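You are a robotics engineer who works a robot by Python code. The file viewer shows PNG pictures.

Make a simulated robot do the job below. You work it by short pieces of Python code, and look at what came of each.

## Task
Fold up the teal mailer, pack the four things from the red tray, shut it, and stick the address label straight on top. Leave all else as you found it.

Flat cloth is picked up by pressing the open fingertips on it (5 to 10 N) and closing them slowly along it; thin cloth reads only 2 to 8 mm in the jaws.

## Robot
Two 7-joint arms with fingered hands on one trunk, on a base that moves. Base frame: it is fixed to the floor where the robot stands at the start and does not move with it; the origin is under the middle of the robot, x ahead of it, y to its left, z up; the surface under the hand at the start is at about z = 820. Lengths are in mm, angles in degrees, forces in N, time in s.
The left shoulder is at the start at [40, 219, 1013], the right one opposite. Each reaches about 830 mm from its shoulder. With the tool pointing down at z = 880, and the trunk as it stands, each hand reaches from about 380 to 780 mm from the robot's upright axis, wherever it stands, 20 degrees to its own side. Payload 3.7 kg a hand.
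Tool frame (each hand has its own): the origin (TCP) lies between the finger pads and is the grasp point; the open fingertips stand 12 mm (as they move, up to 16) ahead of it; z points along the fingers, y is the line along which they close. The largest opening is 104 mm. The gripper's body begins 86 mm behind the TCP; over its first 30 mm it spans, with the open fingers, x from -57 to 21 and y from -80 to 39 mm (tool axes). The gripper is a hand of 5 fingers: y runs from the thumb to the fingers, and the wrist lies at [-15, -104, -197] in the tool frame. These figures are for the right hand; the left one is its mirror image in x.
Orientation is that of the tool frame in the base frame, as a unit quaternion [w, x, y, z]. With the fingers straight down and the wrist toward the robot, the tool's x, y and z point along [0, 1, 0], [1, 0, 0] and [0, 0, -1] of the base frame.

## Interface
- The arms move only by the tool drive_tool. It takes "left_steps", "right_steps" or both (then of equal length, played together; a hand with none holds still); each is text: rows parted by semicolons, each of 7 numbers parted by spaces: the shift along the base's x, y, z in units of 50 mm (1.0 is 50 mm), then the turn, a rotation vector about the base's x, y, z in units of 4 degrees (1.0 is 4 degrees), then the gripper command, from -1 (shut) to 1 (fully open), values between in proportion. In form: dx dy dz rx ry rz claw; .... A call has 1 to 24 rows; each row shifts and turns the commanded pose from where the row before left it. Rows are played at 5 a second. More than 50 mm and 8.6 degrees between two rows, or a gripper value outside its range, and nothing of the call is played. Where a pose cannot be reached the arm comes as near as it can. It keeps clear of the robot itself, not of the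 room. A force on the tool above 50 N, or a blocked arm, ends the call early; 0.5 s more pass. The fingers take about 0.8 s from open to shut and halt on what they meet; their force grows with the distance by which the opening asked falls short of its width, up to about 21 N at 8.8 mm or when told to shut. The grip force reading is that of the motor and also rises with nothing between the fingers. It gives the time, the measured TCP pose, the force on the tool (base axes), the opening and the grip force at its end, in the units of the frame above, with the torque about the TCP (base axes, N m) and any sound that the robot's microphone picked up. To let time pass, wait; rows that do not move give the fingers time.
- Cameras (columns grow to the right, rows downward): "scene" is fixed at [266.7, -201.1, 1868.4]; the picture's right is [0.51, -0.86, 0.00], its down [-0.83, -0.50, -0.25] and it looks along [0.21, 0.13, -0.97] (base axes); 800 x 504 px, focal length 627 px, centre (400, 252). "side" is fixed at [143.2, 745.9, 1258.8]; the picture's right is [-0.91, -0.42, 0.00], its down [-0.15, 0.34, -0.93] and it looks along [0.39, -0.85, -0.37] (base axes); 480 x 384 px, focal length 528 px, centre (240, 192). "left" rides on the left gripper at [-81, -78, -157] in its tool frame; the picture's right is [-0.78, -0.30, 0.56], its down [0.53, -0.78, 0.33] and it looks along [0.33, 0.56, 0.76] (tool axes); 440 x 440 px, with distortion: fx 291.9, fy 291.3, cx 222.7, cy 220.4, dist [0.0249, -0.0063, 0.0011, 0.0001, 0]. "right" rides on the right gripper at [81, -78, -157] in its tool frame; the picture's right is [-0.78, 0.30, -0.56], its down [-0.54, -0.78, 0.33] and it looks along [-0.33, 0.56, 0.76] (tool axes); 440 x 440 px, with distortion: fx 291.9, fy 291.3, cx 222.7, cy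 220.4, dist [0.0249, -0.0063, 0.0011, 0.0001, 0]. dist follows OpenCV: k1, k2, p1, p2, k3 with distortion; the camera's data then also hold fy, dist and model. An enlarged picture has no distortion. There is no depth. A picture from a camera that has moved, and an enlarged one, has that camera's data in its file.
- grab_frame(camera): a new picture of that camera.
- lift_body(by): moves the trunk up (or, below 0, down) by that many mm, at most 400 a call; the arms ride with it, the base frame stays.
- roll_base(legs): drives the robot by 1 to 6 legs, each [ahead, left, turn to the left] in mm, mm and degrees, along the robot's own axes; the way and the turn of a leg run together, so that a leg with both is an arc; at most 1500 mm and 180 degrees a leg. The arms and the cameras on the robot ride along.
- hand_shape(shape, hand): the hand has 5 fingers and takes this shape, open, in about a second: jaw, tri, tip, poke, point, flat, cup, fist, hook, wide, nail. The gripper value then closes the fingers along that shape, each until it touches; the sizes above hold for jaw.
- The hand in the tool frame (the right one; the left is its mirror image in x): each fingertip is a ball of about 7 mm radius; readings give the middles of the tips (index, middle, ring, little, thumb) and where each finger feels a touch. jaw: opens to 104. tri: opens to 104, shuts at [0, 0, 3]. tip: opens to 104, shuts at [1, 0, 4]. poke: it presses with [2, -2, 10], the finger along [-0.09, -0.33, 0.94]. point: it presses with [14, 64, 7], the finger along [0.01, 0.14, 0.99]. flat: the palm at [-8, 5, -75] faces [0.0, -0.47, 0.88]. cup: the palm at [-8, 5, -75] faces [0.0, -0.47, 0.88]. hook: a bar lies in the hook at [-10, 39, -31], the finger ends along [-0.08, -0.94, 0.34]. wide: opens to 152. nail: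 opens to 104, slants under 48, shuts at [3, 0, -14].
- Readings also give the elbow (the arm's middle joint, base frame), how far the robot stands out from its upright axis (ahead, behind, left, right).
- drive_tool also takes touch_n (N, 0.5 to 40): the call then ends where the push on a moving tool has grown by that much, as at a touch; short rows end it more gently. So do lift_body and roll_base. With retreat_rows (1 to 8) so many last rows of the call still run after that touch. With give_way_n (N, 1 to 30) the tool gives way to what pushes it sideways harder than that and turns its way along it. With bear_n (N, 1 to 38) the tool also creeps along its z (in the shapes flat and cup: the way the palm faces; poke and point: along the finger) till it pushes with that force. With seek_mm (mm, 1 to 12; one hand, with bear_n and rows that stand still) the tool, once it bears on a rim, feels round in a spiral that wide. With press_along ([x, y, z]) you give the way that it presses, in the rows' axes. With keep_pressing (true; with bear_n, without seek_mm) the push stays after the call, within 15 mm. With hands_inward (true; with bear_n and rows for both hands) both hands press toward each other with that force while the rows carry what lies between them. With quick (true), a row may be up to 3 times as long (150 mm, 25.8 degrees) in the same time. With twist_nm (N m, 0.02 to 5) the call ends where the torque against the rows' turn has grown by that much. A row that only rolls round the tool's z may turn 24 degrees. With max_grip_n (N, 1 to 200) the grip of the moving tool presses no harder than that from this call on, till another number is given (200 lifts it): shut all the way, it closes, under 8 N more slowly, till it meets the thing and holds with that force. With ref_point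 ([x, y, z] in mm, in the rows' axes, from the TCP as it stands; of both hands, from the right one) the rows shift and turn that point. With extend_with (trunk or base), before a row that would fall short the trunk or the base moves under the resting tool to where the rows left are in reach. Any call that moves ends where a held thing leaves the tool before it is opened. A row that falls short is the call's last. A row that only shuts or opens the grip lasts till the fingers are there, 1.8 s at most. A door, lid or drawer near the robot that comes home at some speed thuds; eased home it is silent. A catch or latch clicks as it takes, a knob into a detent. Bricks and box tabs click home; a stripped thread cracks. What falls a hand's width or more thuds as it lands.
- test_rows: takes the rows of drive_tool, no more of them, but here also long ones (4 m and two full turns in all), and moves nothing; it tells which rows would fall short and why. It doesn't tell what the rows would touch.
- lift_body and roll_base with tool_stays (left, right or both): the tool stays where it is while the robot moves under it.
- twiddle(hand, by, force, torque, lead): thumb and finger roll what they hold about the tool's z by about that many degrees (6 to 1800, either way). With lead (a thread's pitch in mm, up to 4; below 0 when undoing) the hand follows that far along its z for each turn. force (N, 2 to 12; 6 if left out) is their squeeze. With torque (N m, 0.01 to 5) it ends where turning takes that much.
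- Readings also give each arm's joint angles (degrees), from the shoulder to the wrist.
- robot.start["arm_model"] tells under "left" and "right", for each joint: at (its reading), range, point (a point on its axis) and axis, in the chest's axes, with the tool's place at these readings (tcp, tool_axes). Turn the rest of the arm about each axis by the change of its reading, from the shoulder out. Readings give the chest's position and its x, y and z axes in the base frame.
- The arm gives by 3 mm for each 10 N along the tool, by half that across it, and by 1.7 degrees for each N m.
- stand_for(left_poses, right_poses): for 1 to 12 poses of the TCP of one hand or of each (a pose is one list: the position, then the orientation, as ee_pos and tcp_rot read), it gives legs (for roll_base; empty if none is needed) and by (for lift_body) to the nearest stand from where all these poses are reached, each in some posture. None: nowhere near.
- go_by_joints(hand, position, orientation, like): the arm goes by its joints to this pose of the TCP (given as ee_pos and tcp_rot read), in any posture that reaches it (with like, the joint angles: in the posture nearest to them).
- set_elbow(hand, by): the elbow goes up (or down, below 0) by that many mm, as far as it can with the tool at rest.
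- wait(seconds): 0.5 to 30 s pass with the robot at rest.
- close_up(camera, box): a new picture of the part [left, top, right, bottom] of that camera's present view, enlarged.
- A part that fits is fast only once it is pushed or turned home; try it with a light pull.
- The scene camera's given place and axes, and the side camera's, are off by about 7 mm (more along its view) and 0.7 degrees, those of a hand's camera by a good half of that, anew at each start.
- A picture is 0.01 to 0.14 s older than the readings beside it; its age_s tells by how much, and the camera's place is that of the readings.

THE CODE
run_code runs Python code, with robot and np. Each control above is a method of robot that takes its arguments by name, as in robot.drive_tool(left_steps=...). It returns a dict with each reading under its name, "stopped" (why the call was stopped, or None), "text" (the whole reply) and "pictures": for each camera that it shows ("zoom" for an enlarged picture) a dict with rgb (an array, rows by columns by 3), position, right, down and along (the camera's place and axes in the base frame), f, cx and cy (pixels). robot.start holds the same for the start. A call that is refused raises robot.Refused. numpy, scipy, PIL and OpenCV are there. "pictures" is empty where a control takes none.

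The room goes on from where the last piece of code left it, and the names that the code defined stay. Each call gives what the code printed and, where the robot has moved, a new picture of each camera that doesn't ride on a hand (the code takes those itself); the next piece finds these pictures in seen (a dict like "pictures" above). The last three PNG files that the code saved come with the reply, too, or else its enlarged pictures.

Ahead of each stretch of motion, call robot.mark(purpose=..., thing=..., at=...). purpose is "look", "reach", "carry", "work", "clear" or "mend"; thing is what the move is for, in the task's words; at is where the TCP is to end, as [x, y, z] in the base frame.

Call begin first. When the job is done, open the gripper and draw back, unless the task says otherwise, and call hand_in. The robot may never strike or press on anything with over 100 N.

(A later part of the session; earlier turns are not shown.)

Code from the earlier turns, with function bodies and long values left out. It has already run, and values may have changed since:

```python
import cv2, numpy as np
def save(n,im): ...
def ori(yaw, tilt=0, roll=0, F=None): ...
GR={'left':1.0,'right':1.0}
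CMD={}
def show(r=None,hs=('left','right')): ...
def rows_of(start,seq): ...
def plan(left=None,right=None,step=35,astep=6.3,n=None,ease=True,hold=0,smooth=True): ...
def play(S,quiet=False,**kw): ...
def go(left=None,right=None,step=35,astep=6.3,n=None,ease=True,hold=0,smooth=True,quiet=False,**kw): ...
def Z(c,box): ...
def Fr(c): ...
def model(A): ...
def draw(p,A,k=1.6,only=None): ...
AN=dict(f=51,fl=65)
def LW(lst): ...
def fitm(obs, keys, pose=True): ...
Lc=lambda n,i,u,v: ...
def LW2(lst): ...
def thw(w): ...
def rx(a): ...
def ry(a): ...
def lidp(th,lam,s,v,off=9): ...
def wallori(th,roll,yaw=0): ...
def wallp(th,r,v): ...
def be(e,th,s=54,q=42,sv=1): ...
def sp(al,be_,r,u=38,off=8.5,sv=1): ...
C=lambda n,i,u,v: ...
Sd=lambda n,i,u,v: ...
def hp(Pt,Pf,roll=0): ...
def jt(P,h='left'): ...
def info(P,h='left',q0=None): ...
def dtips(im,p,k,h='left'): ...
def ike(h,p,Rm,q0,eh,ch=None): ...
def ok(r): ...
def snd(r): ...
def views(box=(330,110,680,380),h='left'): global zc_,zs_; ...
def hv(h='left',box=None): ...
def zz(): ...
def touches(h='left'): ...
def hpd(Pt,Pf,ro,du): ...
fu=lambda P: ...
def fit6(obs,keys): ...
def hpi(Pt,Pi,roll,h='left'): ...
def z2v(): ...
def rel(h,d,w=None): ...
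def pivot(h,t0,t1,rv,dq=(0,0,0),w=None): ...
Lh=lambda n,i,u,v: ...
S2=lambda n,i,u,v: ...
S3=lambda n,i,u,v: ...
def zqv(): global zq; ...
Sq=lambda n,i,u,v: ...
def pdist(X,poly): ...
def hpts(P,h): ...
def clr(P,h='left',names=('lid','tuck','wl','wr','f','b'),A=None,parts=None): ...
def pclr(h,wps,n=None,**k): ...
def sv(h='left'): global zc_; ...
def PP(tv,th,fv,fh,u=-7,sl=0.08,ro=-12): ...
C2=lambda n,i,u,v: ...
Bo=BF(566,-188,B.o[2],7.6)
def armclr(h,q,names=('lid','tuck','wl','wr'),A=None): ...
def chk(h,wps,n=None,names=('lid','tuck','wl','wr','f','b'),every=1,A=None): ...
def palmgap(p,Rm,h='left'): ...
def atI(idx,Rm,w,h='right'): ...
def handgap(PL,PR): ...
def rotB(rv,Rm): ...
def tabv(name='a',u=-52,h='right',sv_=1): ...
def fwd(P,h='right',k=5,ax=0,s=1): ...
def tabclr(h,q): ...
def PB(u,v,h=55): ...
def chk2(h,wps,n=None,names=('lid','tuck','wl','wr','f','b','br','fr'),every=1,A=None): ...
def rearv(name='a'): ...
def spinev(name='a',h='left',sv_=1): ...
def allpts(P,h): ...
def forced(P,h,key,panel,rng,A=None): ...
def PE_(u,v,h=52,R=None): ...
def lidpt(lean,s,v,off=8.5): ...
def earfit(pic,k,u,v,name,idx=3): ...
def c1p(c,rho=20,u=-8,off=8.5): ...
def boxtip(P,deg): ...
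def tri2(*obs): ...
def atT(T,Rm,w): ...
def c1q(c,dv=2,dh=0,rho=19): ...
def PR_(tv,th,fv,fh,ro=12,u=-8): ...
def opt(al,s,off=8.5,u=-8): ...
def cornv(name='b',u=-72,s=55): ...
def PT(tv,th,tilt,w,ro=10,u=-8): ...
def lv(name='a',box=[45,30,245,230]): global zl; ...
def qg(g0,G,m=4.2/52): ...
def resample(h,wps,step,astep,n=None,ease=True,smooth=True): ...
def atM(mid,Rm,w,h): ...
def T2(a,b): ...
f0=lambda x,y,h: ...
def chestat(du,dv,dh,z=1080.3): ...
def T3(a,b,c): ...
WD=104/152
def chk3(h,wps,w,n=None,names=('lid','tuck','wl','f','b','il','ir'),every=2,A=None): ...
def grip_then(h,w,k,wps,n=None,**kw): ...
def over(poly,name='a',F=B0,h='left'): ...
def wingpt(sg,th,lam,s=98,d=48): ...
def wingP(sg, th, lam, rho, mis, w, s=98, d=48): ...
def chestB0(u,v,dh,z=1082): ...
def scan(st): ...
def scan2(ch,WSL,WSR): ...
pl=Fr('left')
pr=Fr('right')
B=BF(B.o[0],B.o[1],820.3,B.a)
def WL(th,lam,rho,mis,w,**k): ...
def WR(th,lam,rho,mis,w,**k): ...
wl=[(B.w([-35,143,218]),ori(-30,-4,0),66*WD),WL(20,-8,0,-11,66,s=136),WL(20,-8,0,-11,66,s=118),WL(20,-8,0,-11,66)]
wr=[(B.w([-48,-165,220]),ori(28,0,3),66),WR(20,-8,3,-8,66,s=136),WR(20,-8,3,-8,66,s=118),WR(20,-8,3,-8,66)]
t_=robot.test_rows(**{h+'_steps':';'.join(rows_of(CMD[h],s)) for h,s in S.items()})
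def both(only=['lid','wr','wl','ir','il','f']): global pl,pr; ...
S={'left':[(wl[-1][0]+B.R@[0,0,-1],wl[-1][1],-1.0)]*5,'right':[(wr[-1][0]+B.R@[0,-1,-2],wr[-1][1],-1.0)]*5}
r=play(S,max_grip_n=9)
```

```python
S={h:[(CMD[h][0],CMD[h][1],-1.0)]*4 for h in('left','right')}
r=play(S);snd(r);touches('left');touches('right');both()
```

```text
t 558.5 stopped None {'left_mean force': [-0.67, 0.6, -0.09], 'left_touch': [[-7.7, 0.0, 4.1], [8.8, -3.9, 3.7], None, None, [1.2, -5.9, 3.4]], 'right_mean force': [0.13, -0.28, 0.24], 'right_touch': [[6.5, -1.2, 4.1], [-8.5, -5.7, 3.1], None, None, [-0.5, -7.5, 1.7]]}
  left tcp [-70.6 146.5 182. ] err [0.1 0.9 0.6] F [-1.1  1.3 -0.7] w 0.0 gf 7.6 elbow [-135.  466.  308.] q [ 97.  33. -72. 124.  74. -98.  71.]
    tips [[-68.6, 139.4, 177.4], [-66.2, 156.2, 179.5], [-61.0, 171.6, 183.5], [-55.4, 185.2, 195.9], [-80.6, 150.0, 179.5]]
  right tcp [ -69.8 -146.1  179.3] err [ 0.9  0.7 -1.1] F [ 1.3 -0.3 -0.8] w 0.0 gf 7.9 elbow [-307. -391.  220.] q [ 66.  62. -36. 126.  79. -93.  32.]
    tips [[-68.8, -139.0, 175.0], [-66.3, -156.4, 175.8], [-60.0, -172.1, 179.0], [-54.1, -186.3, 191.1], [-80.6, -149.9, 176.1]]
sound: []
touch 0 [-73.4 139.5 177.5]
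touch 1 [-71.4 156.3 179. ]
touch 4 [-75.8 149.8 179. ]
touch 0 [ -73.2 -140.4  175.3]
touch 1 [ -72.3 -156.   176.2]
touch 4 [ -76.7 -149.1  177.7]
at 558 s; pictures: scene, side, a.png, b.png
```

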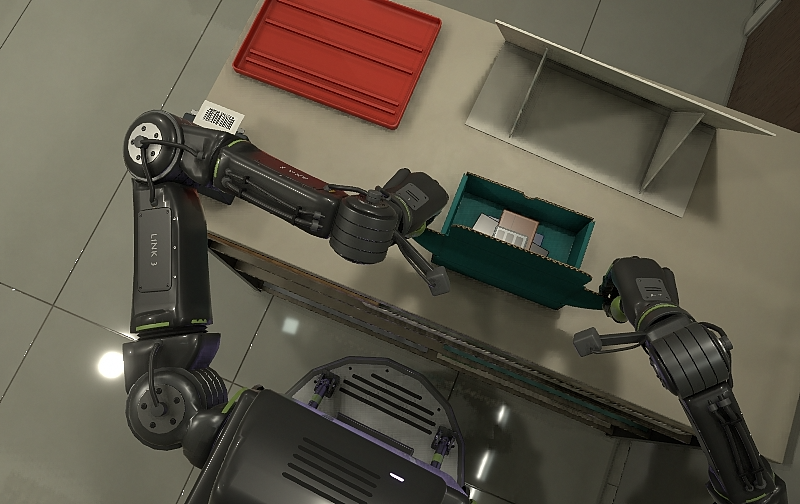

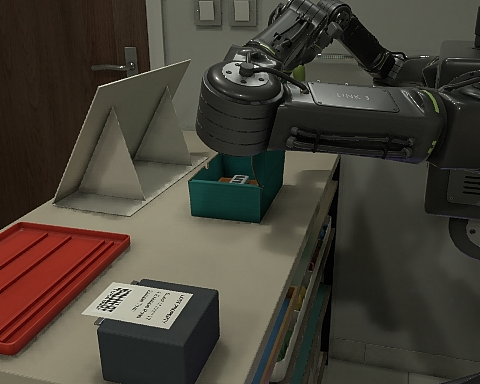

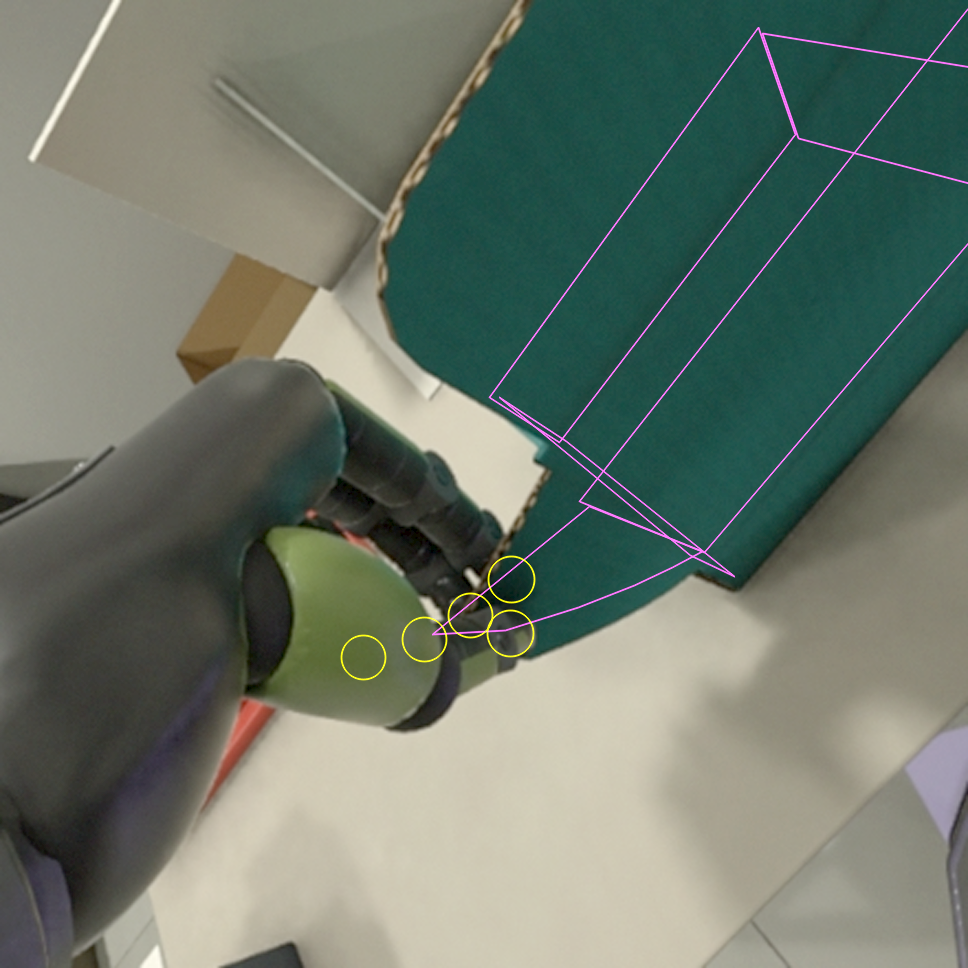

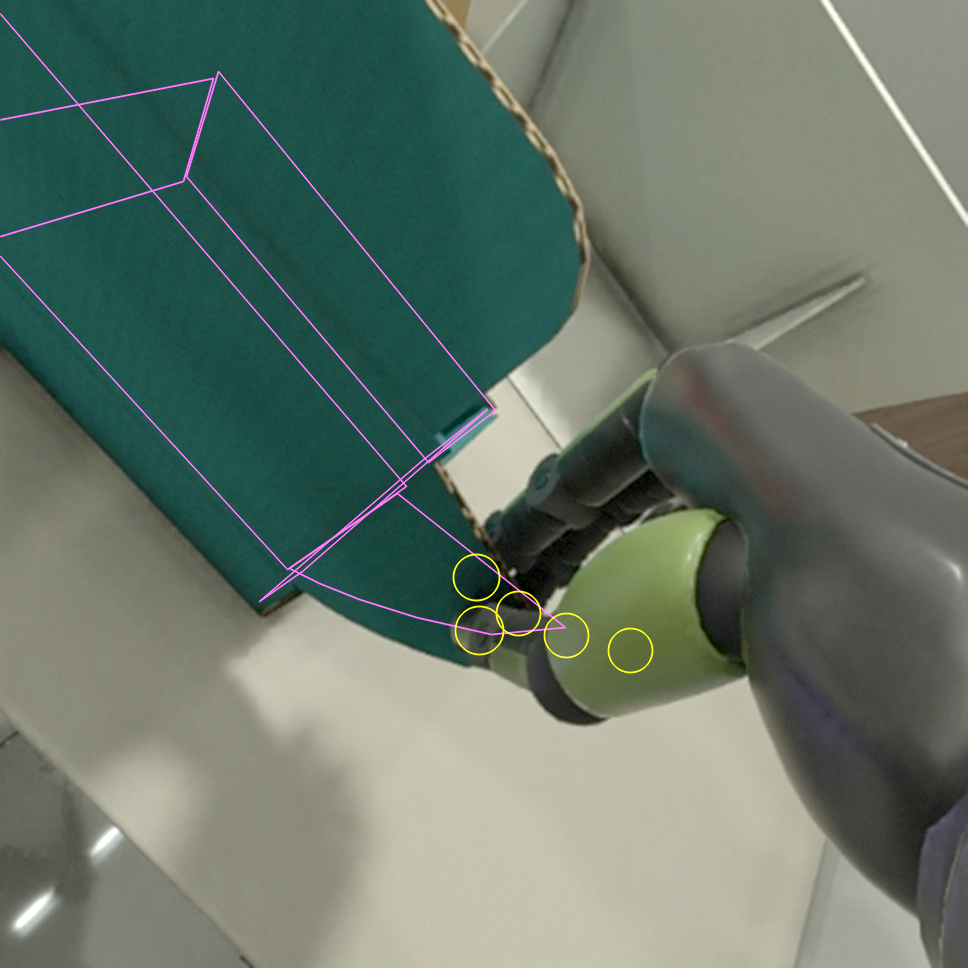

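```python
def WP(sg,th,lam,rho,mis,w=0,s=100.5,d=47.5,yo=4.5):
    p,Rm,_=wingP(sg,th,lam,rho,mis,w,s,d);return (p+yo*Rm[:,1],Rm,w)
wl=[WP(1,th,lam,rho,mis) for th,lam,rho,mis in[(32,-9,0,-7),(45,-9.5,0,-2),(58,-9,0,2),(70,-8,0,5),(83,-6.5,0,8),(95,-4,0,10)]]
wr=[WP(-1,th,lam,rho,mis) for th,lam,rho,mis in[(32,-9,2,-3),(45,-9.5,2,2),(58,-9,1,7),(70,-8,0,11),(83,-6.5,0,14),(95,-4,0,16)]]
S=plan(left=wl,right=wr,n=17)
t_=robot.test_rows(**{h+'_steps':';'.join(rows_of(CMD[h],s)) for h,s in S.items()});print(t_['text'])
print(handgap(wl[-1],wr[-1]))
if 'every row is in reach' in t_['text']:
    robot.mark(purpose='work',thing='both wings of the mailer lid, folded in',at=wl[-1][0].tolist())
    r=play(S);snd(r);touches('left');touches('right')
    AN.update(wl=95,wr=95,lid=-4);both();sv('left')
```

```text
every row is in reach
left fingertips at the last pose, as now bent (base frame): [[541.0, -151.0, 1002.0], [558.0, -146.0, 1002.0], [574.0, -144.0, 1007.0], [588.0, -142.0, 1020.0], [547.0, -135.0, 1000.0]]
right fingertips at the last pose, as now bent (base frame): [[568.0, -331.0, 1003.0], [585.0, -330.0, 1004.0], [602.0, -326.0, 1008.0], [615.0, -326.0, 1021.0], [578.0, -343.0, 1000.0]]
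(114, 'fing', 'fing')
t 562.4 stopped None {'left_touch': [[-5.8, -0.9, 3.2], [10.0, -3.4, 4.0], None, None, [0.4, -4.9, 3.9]], 'right_touch': [[7.3, -0.2, -14.0], [-10.8, -4.3, 1.9], None, None, [0.3, -7.7, 5.0]]}
  left tcp [-31.8  95.4 184.6] err [0.9 0.8 0.1] F [ 0.2  2.7 -0.2] w 0.0 gf 8.9 elbow [-139.  471.  242.] q [ 83.  34. -62. 100. 106. -71. -28.]
    tips [[-36.4, 90.2, 181.9], [-21.6, 91.8, 181.9], [-5.1, 92.6, 186.7], [9.5, 93.4, 199.2], [-30.9, 105.2, 179.7]]
  right tcp [-31.5 -96.  185.4] err [ 1.2 -1.   0.6] F [ 0.2 -2.  -1.7] w 0.0 gf 9.5 elbow [-237. -338.  181.] q [ 64.  45. -33.  91. 115. -96. -52.]
    tips [[-37.0, -95.0, 181.5], [-20.2, -92.8, 183.1], [-3.9, -93.2, 187.4], [10.7, -94.7, 200.3], [-28.9, -107.3, 178.9]]
sound: []
touch 0 [-37.3  96.2 180.9]
touch 1 [-21.3  97.1 180.8]
touch 4 [-30.7  99.5 179.9]
touch 0 [ -39.4 -100.6  198.3]
touch 1 [-20.2 -98.7 183.2]
touch 4 [ -30.8 -102.   178.5]
at 562 s; pictures: scene, side, a.png, b.png, c.png
```

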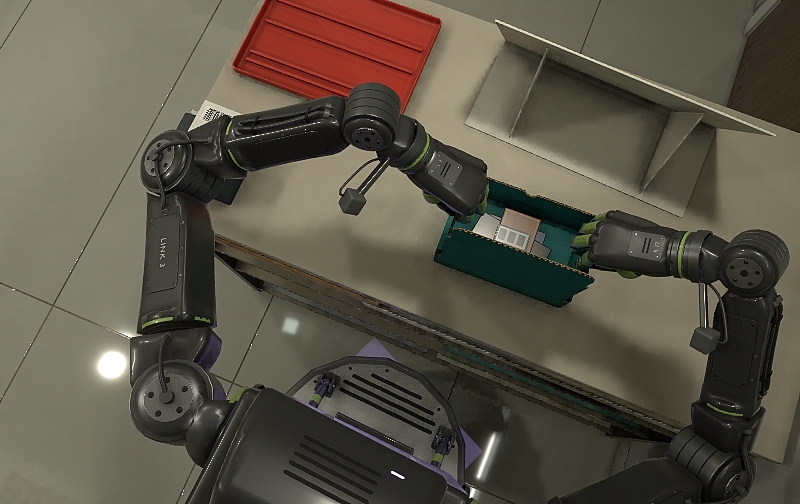

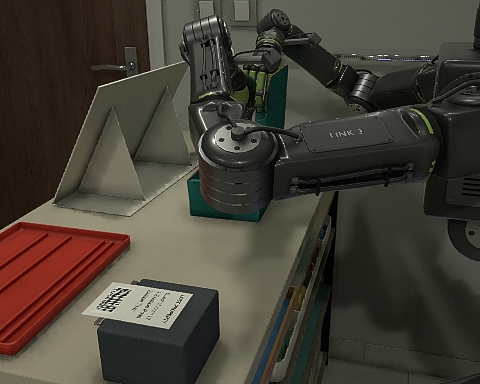

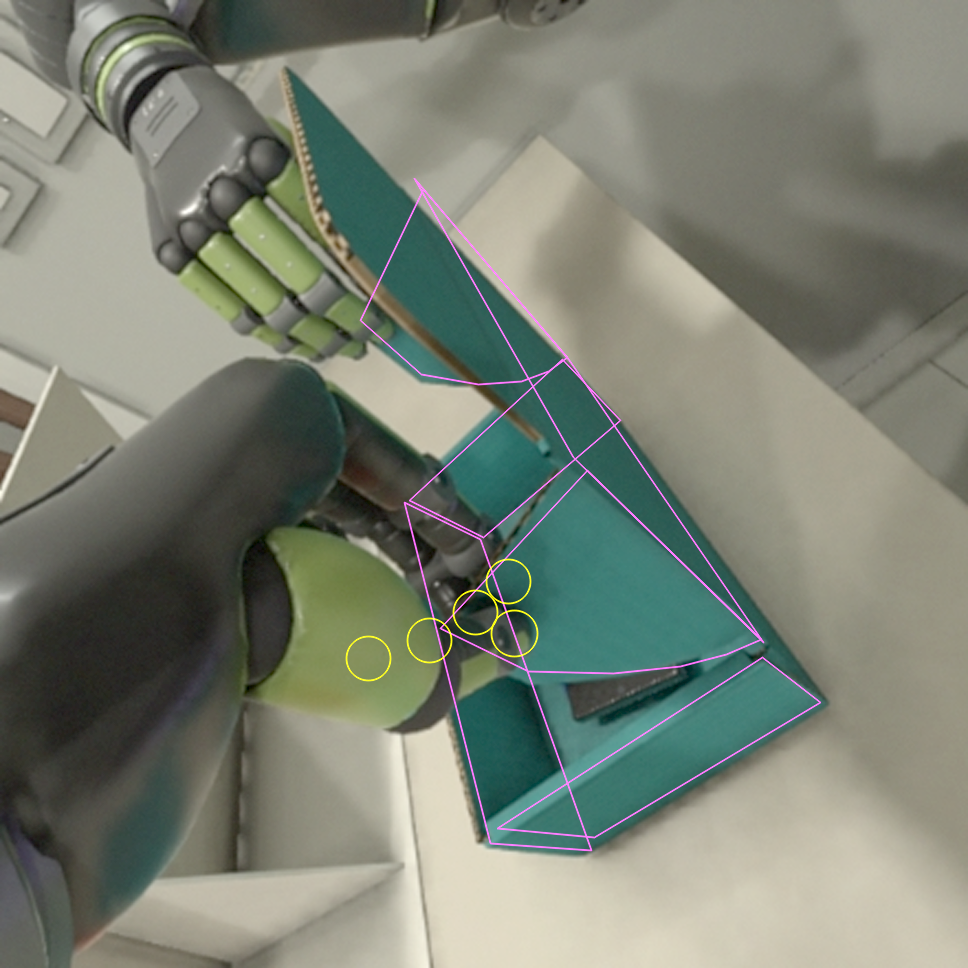

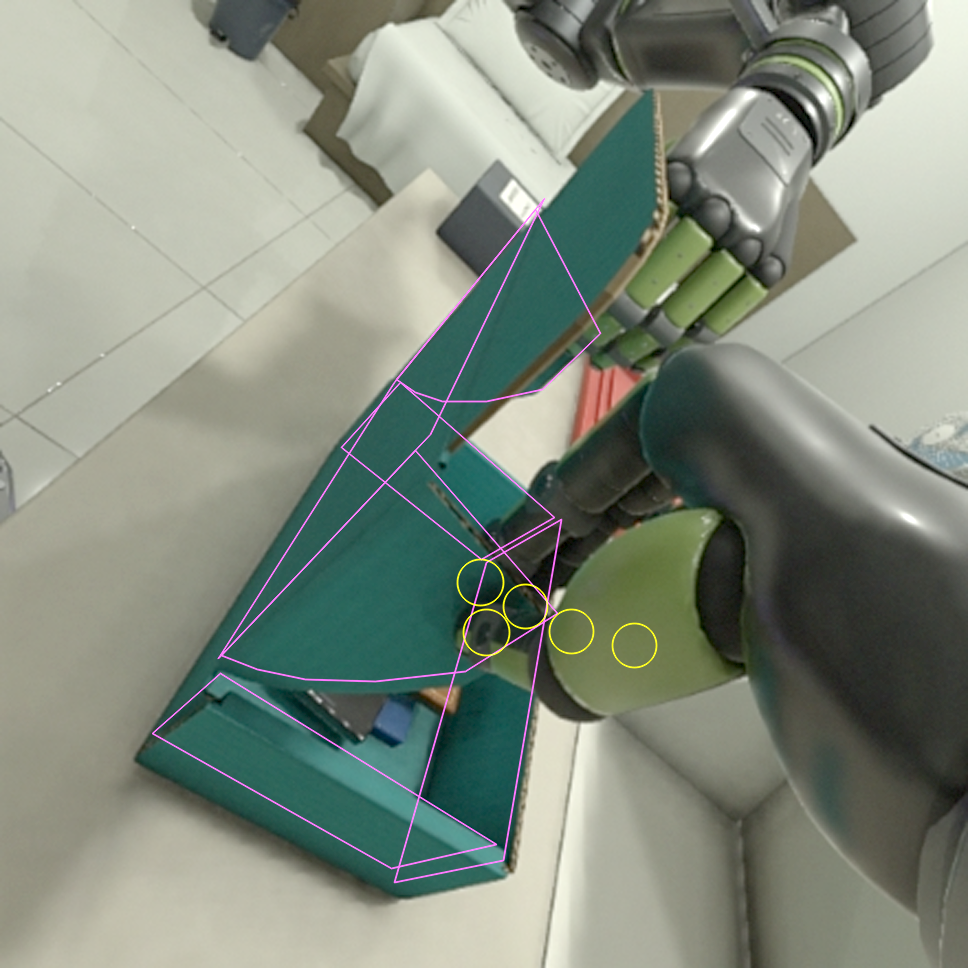

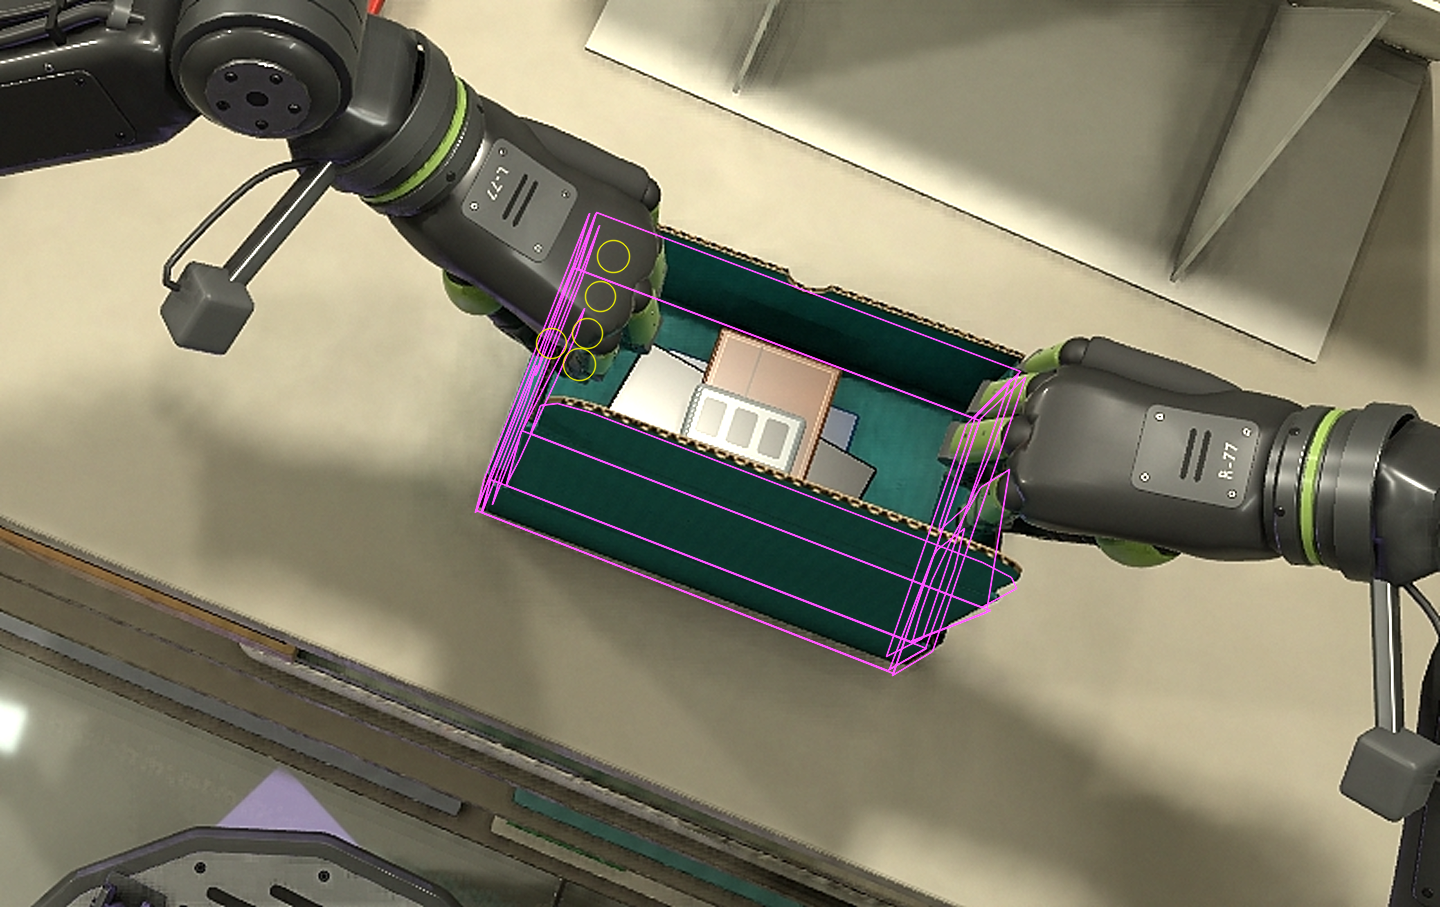

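```python
obs=[(pl,2.2,'base',3,825,701),(pl,2.2,'base',0,588,850),(pl,2.2,'f',1,479,840),(pl,2.2,'wl',6,557,472),(pl,2.2,'wl',0,757,641),(pl,2.2,'wr',4,421,382),
(pr,2.2,'base',2,138,756),(pr,2.2,'base',1,400,893),(pr,2.2,'f',2,511,872),(pr,2.2,'wr',6,432,483),(pr,2.2,'wr',0,215,672),(pr,2.2,'wl',4,540,392)]
fitm(obs,['lid','wl','wr'])
print(B.o,B.a);show()
zl=Z('left',[180,150,400,400]);save('a',np.clip(255*(draw(zl,AN,2.2,only=['base','f','ir','il','lid','wr','wl','or','ol'])/255.)**.6*1.2,0,255))
zr=Z('right',[40,170,280,420]);save('b',np.clip(255*(draw(zr,AN,2.2,only=['base','f','ir','il','lid','wr','wl','or','ol'])/255.)**.6*1.2,0,255));sv('left')
```

```text
shift [ 3.2 -3.4  0.6] {'lid': -2.6, 'wl': 89.6, 'wr': 100.2} res [3.5, 1.3, -0.1, 1.5, 2.8, -0.7, 1.6, 0.1, -3.0, -2.9, -1.8, 0.9, -3.4, 1.0, -1.3, 3.1, -0.9, -0.5, 0.6, -0.9, 3.6, -0.1, 3.1, 0.2]
[ 596.3 -238.1  820.3] 9.21312544066586
t 562.4 stopped None {'left_touch': [[-5.8, -0.9, 3.2], [10.0, -3.4, 4.0], None, None, [0.4, -4.9, 3.9]], 'right_touch': [[7.3, -0.2, -14.0], [-10.8, -4.3, 1.9], None, None, [0.3, -7.7, 5.0]]}
  left tcp [-33.9  99.2 184.6] err [1.  0.8 0.1] F [ 0.2  2.7 -0.2] w 0.0 gf 8.9 elbow [-137.  476.  242.] q [ 83.  34. -62. 100. 106. -71. -28.]
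    tips [[-38.6, 94.1, 181.9], [-23.8, 95.5, 181.9], [-7.3, 96.2, 186.7], [7.3, 96.8, 199.2], [-32.9, 109.0, 179.7]]
  right tcp [-35.7 -92.2 185.4] err [ 1.2 -1.   0.6] F [ 0.2 -2.  -1.7] w 0.0 gf 9.5 elbow [-244. -332.  181.] q [ 64.  45. -33.  91. 115. -96. -52.]
    tips [[-41.2, -91.1, 181.5], [-24.4, -89.1, 183.1], [-8.1, -89.7, 187.4], [6.5, -91.3, 200.3], [-33.2, -103.5, 178.9]]
at 562 s; pictures: a.png, b.png, c.png
```

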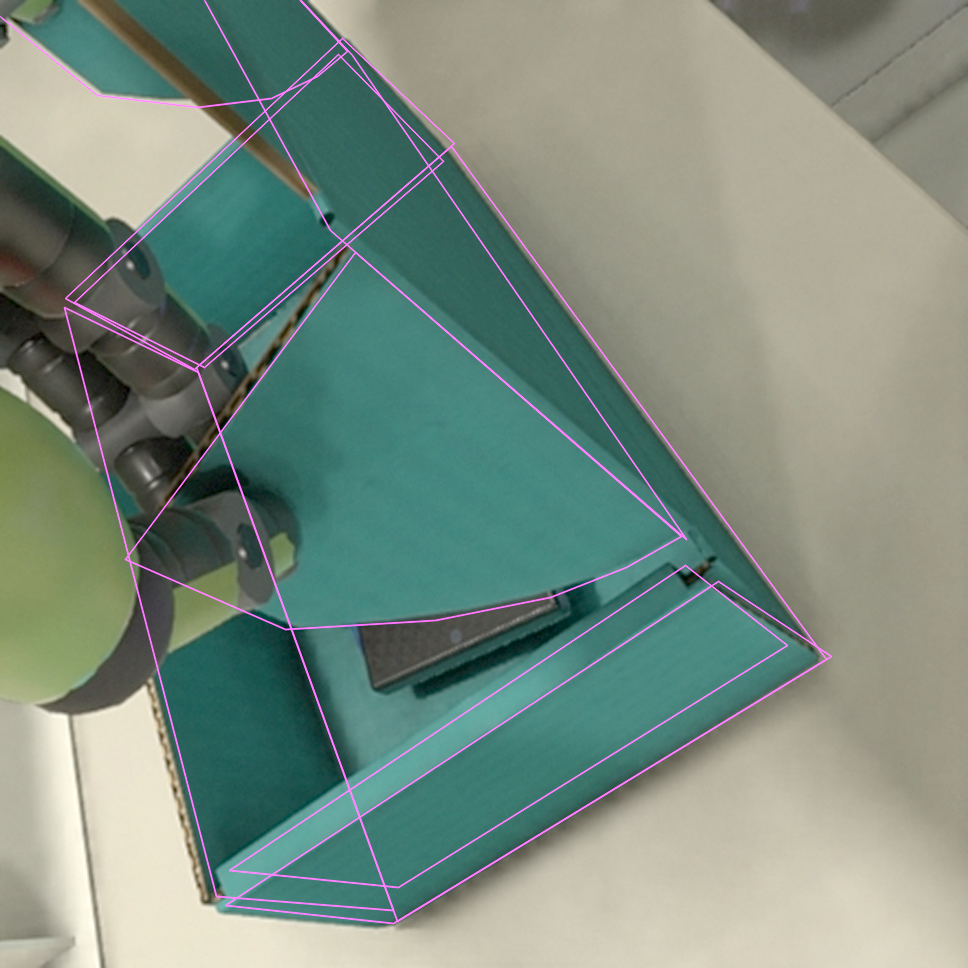

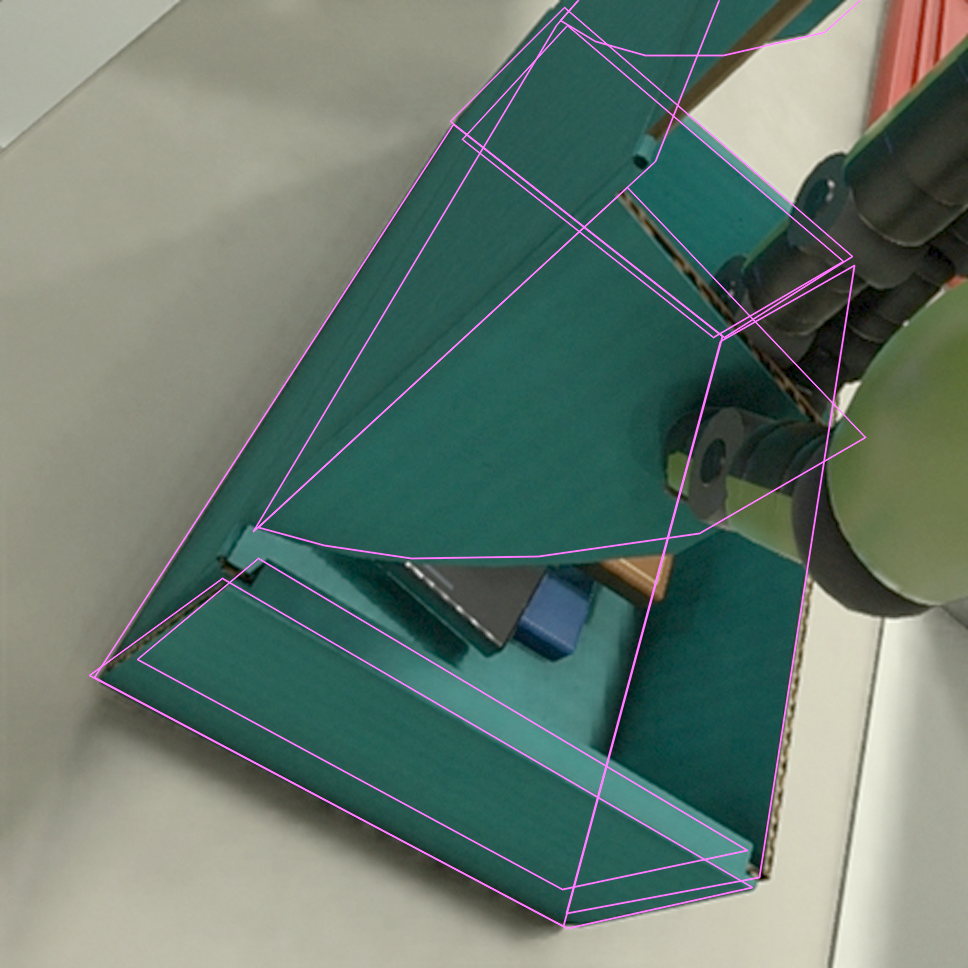

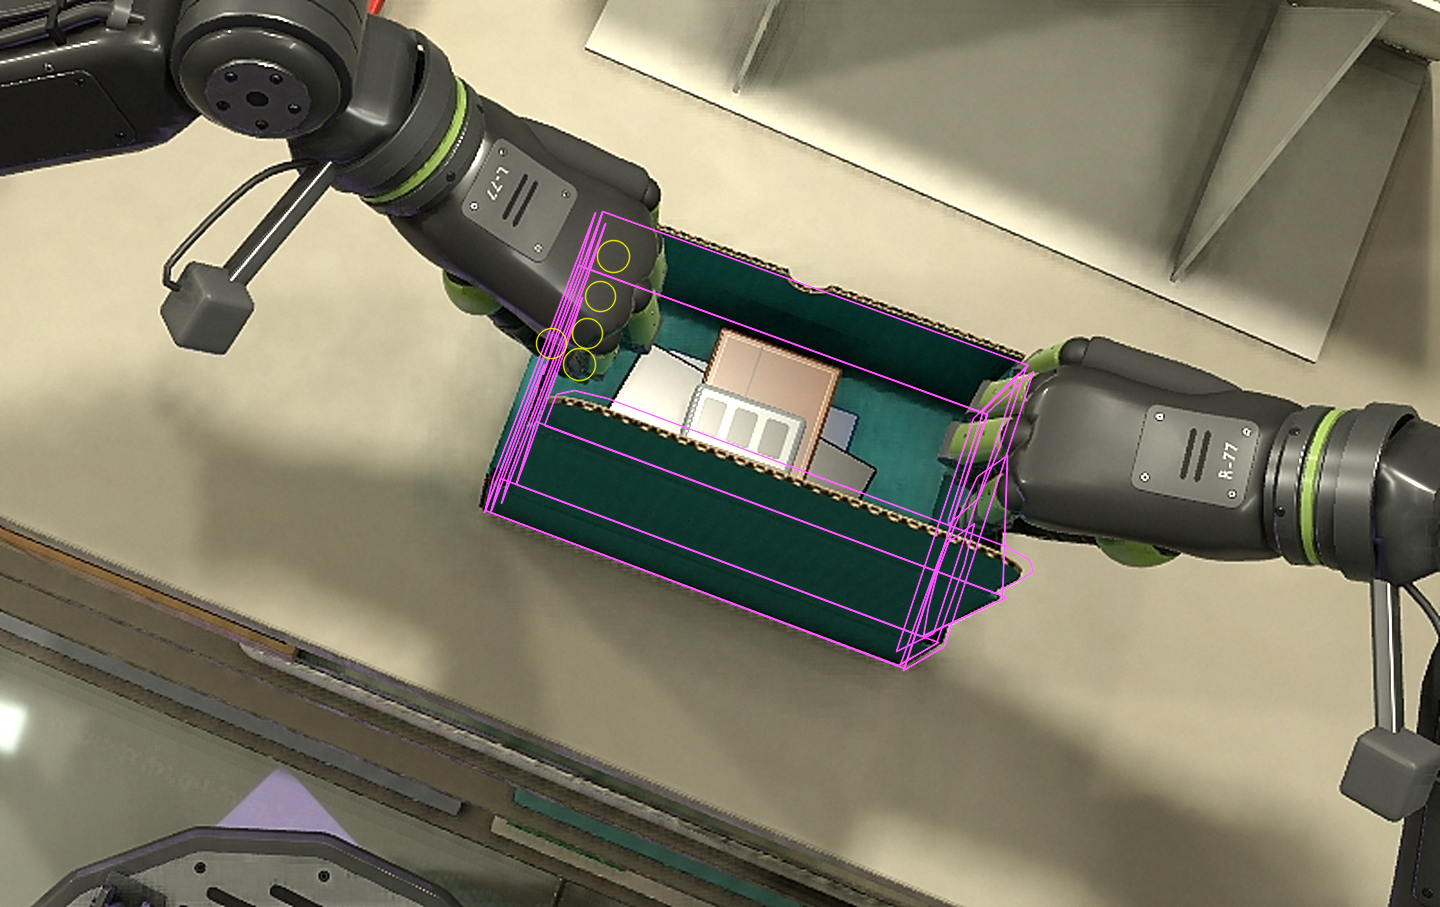

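```python
kk=dict(s=101,d=44.7)
LAM=[(1,0),(10,-3),(20,-7),(30,-10),(38,-13),(45,-15)]
wl=[WP(1,96,lam,rho,11,yo=3.5,**kk) for lam,rho in LAM]
wr=[WP(-1,96,lam,rho,17,yo=4.5,**kk) for lam,rho in LAM]
S=plan(left=wl,right=wr,n=12)
t_=robot.test_rows(**{h+'_steps':';'.join(rows_of(CMD[h],s)) for h,s in S.items()});print(t_['text'])
A=dict(AN,lid=45,wl=96,wr=96,tuck=0);print(clr(wl[-1],'left',names=('lid','tuck','f','il'),A=A),clr(wr[-1],'right',names=('lid','tuck','f','ir'),A=A))
if 'every row is in reach' in t_['text']:
    robot.mark(purpose='work',thing='mailer lid, wings into the box',at=wl[-1][0].tolist())
    r=play(S);snd(r);touches('left');touches('right')
    AN.update(wl=96,wr=96,lid=45,tuck=0);both();sv('left')
```

```text
every row is in reach
left fingertips at the last pose, as now bent (base frame): [[608.0, -143.0, 941.0], [622.0, -141.0, 933.0], [637.0, -137.0, 928.0], [656.0, -134.0, 931.0], [611.0, -128.0, 936.0]]
right fingertips at the last pose, as now bent (base frame): [[636.0, -325.0, 942.0], [651.0, -321.0, 934.0], [667.0, -319.0, 928.0], [685.0, -317.0, 931.0], [643.0, -337.0, 936.0]]
[(0, 'palm', 'tuck'), (10, 'fing', 'tuck'), (15, 'fing', 'lid')] [(1, 'palm', 'tuck'), (11, 'fing', 'tuck'), (15, 'fing', 'lid')]
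t 565.3 stopped None {'left_touch': [[-5.6, -0.6, 2.9], [11.0, -3.0, 3.2], None, None, [-0.2, -5.1, 4.2]], 'right_touch': [[6.4, 1.7, -15.2], [-10.1, -2.5, 3.2], None, None, [1.5, -7.3, 5.3]]}
  left tcp [ 33.1  97.2 121.4] err [0.9 2.  0.9] F [1.6 2.7 1.3] w 0.0 gf 9.2 elbow [-109.  386.  214.] q [ 78.  16. -63.  51. 124. -90. -42.]
    tips [[27.8, 92.0, 122.0], [40.9, 93.2, 112.7], [56.4, 94.1, 108.3], [75.5, 95.1, 110.3], [31.2, 105.7, 116.3]]
  right tcp [ 33.7 -92.9 122.4] err [1.2 1.8 1.4] F [-0.4 -1.8  1.2] w 0.0 gf 9.5 elbow [-160. -221.  228.] q [  81.   21.  -58.   26.  123. -115.  -64.]
    tips [[26.8, -90.5, 122.3], [40.4, -88.8, 114.6], [57.6, -89.6, 108.6], [77.0, -91.3, 111.0], [29.4, -102.9, 117.1]]
sound: []
touch 0 [ 26.8  97.8 121.6]
touch 1 [ 40.9  98.3 112.5]
touch 4 [ 30.7 101.3 116.8]
touch 0 [ 35.9 -96.7 138.4]
touch 1 [ 40.6 -93.2 114. ]
touch 4 [ 29.2 -98.3 116.5]
at 565 s; pictures: scene, side, a.png, b.png, c.png
```

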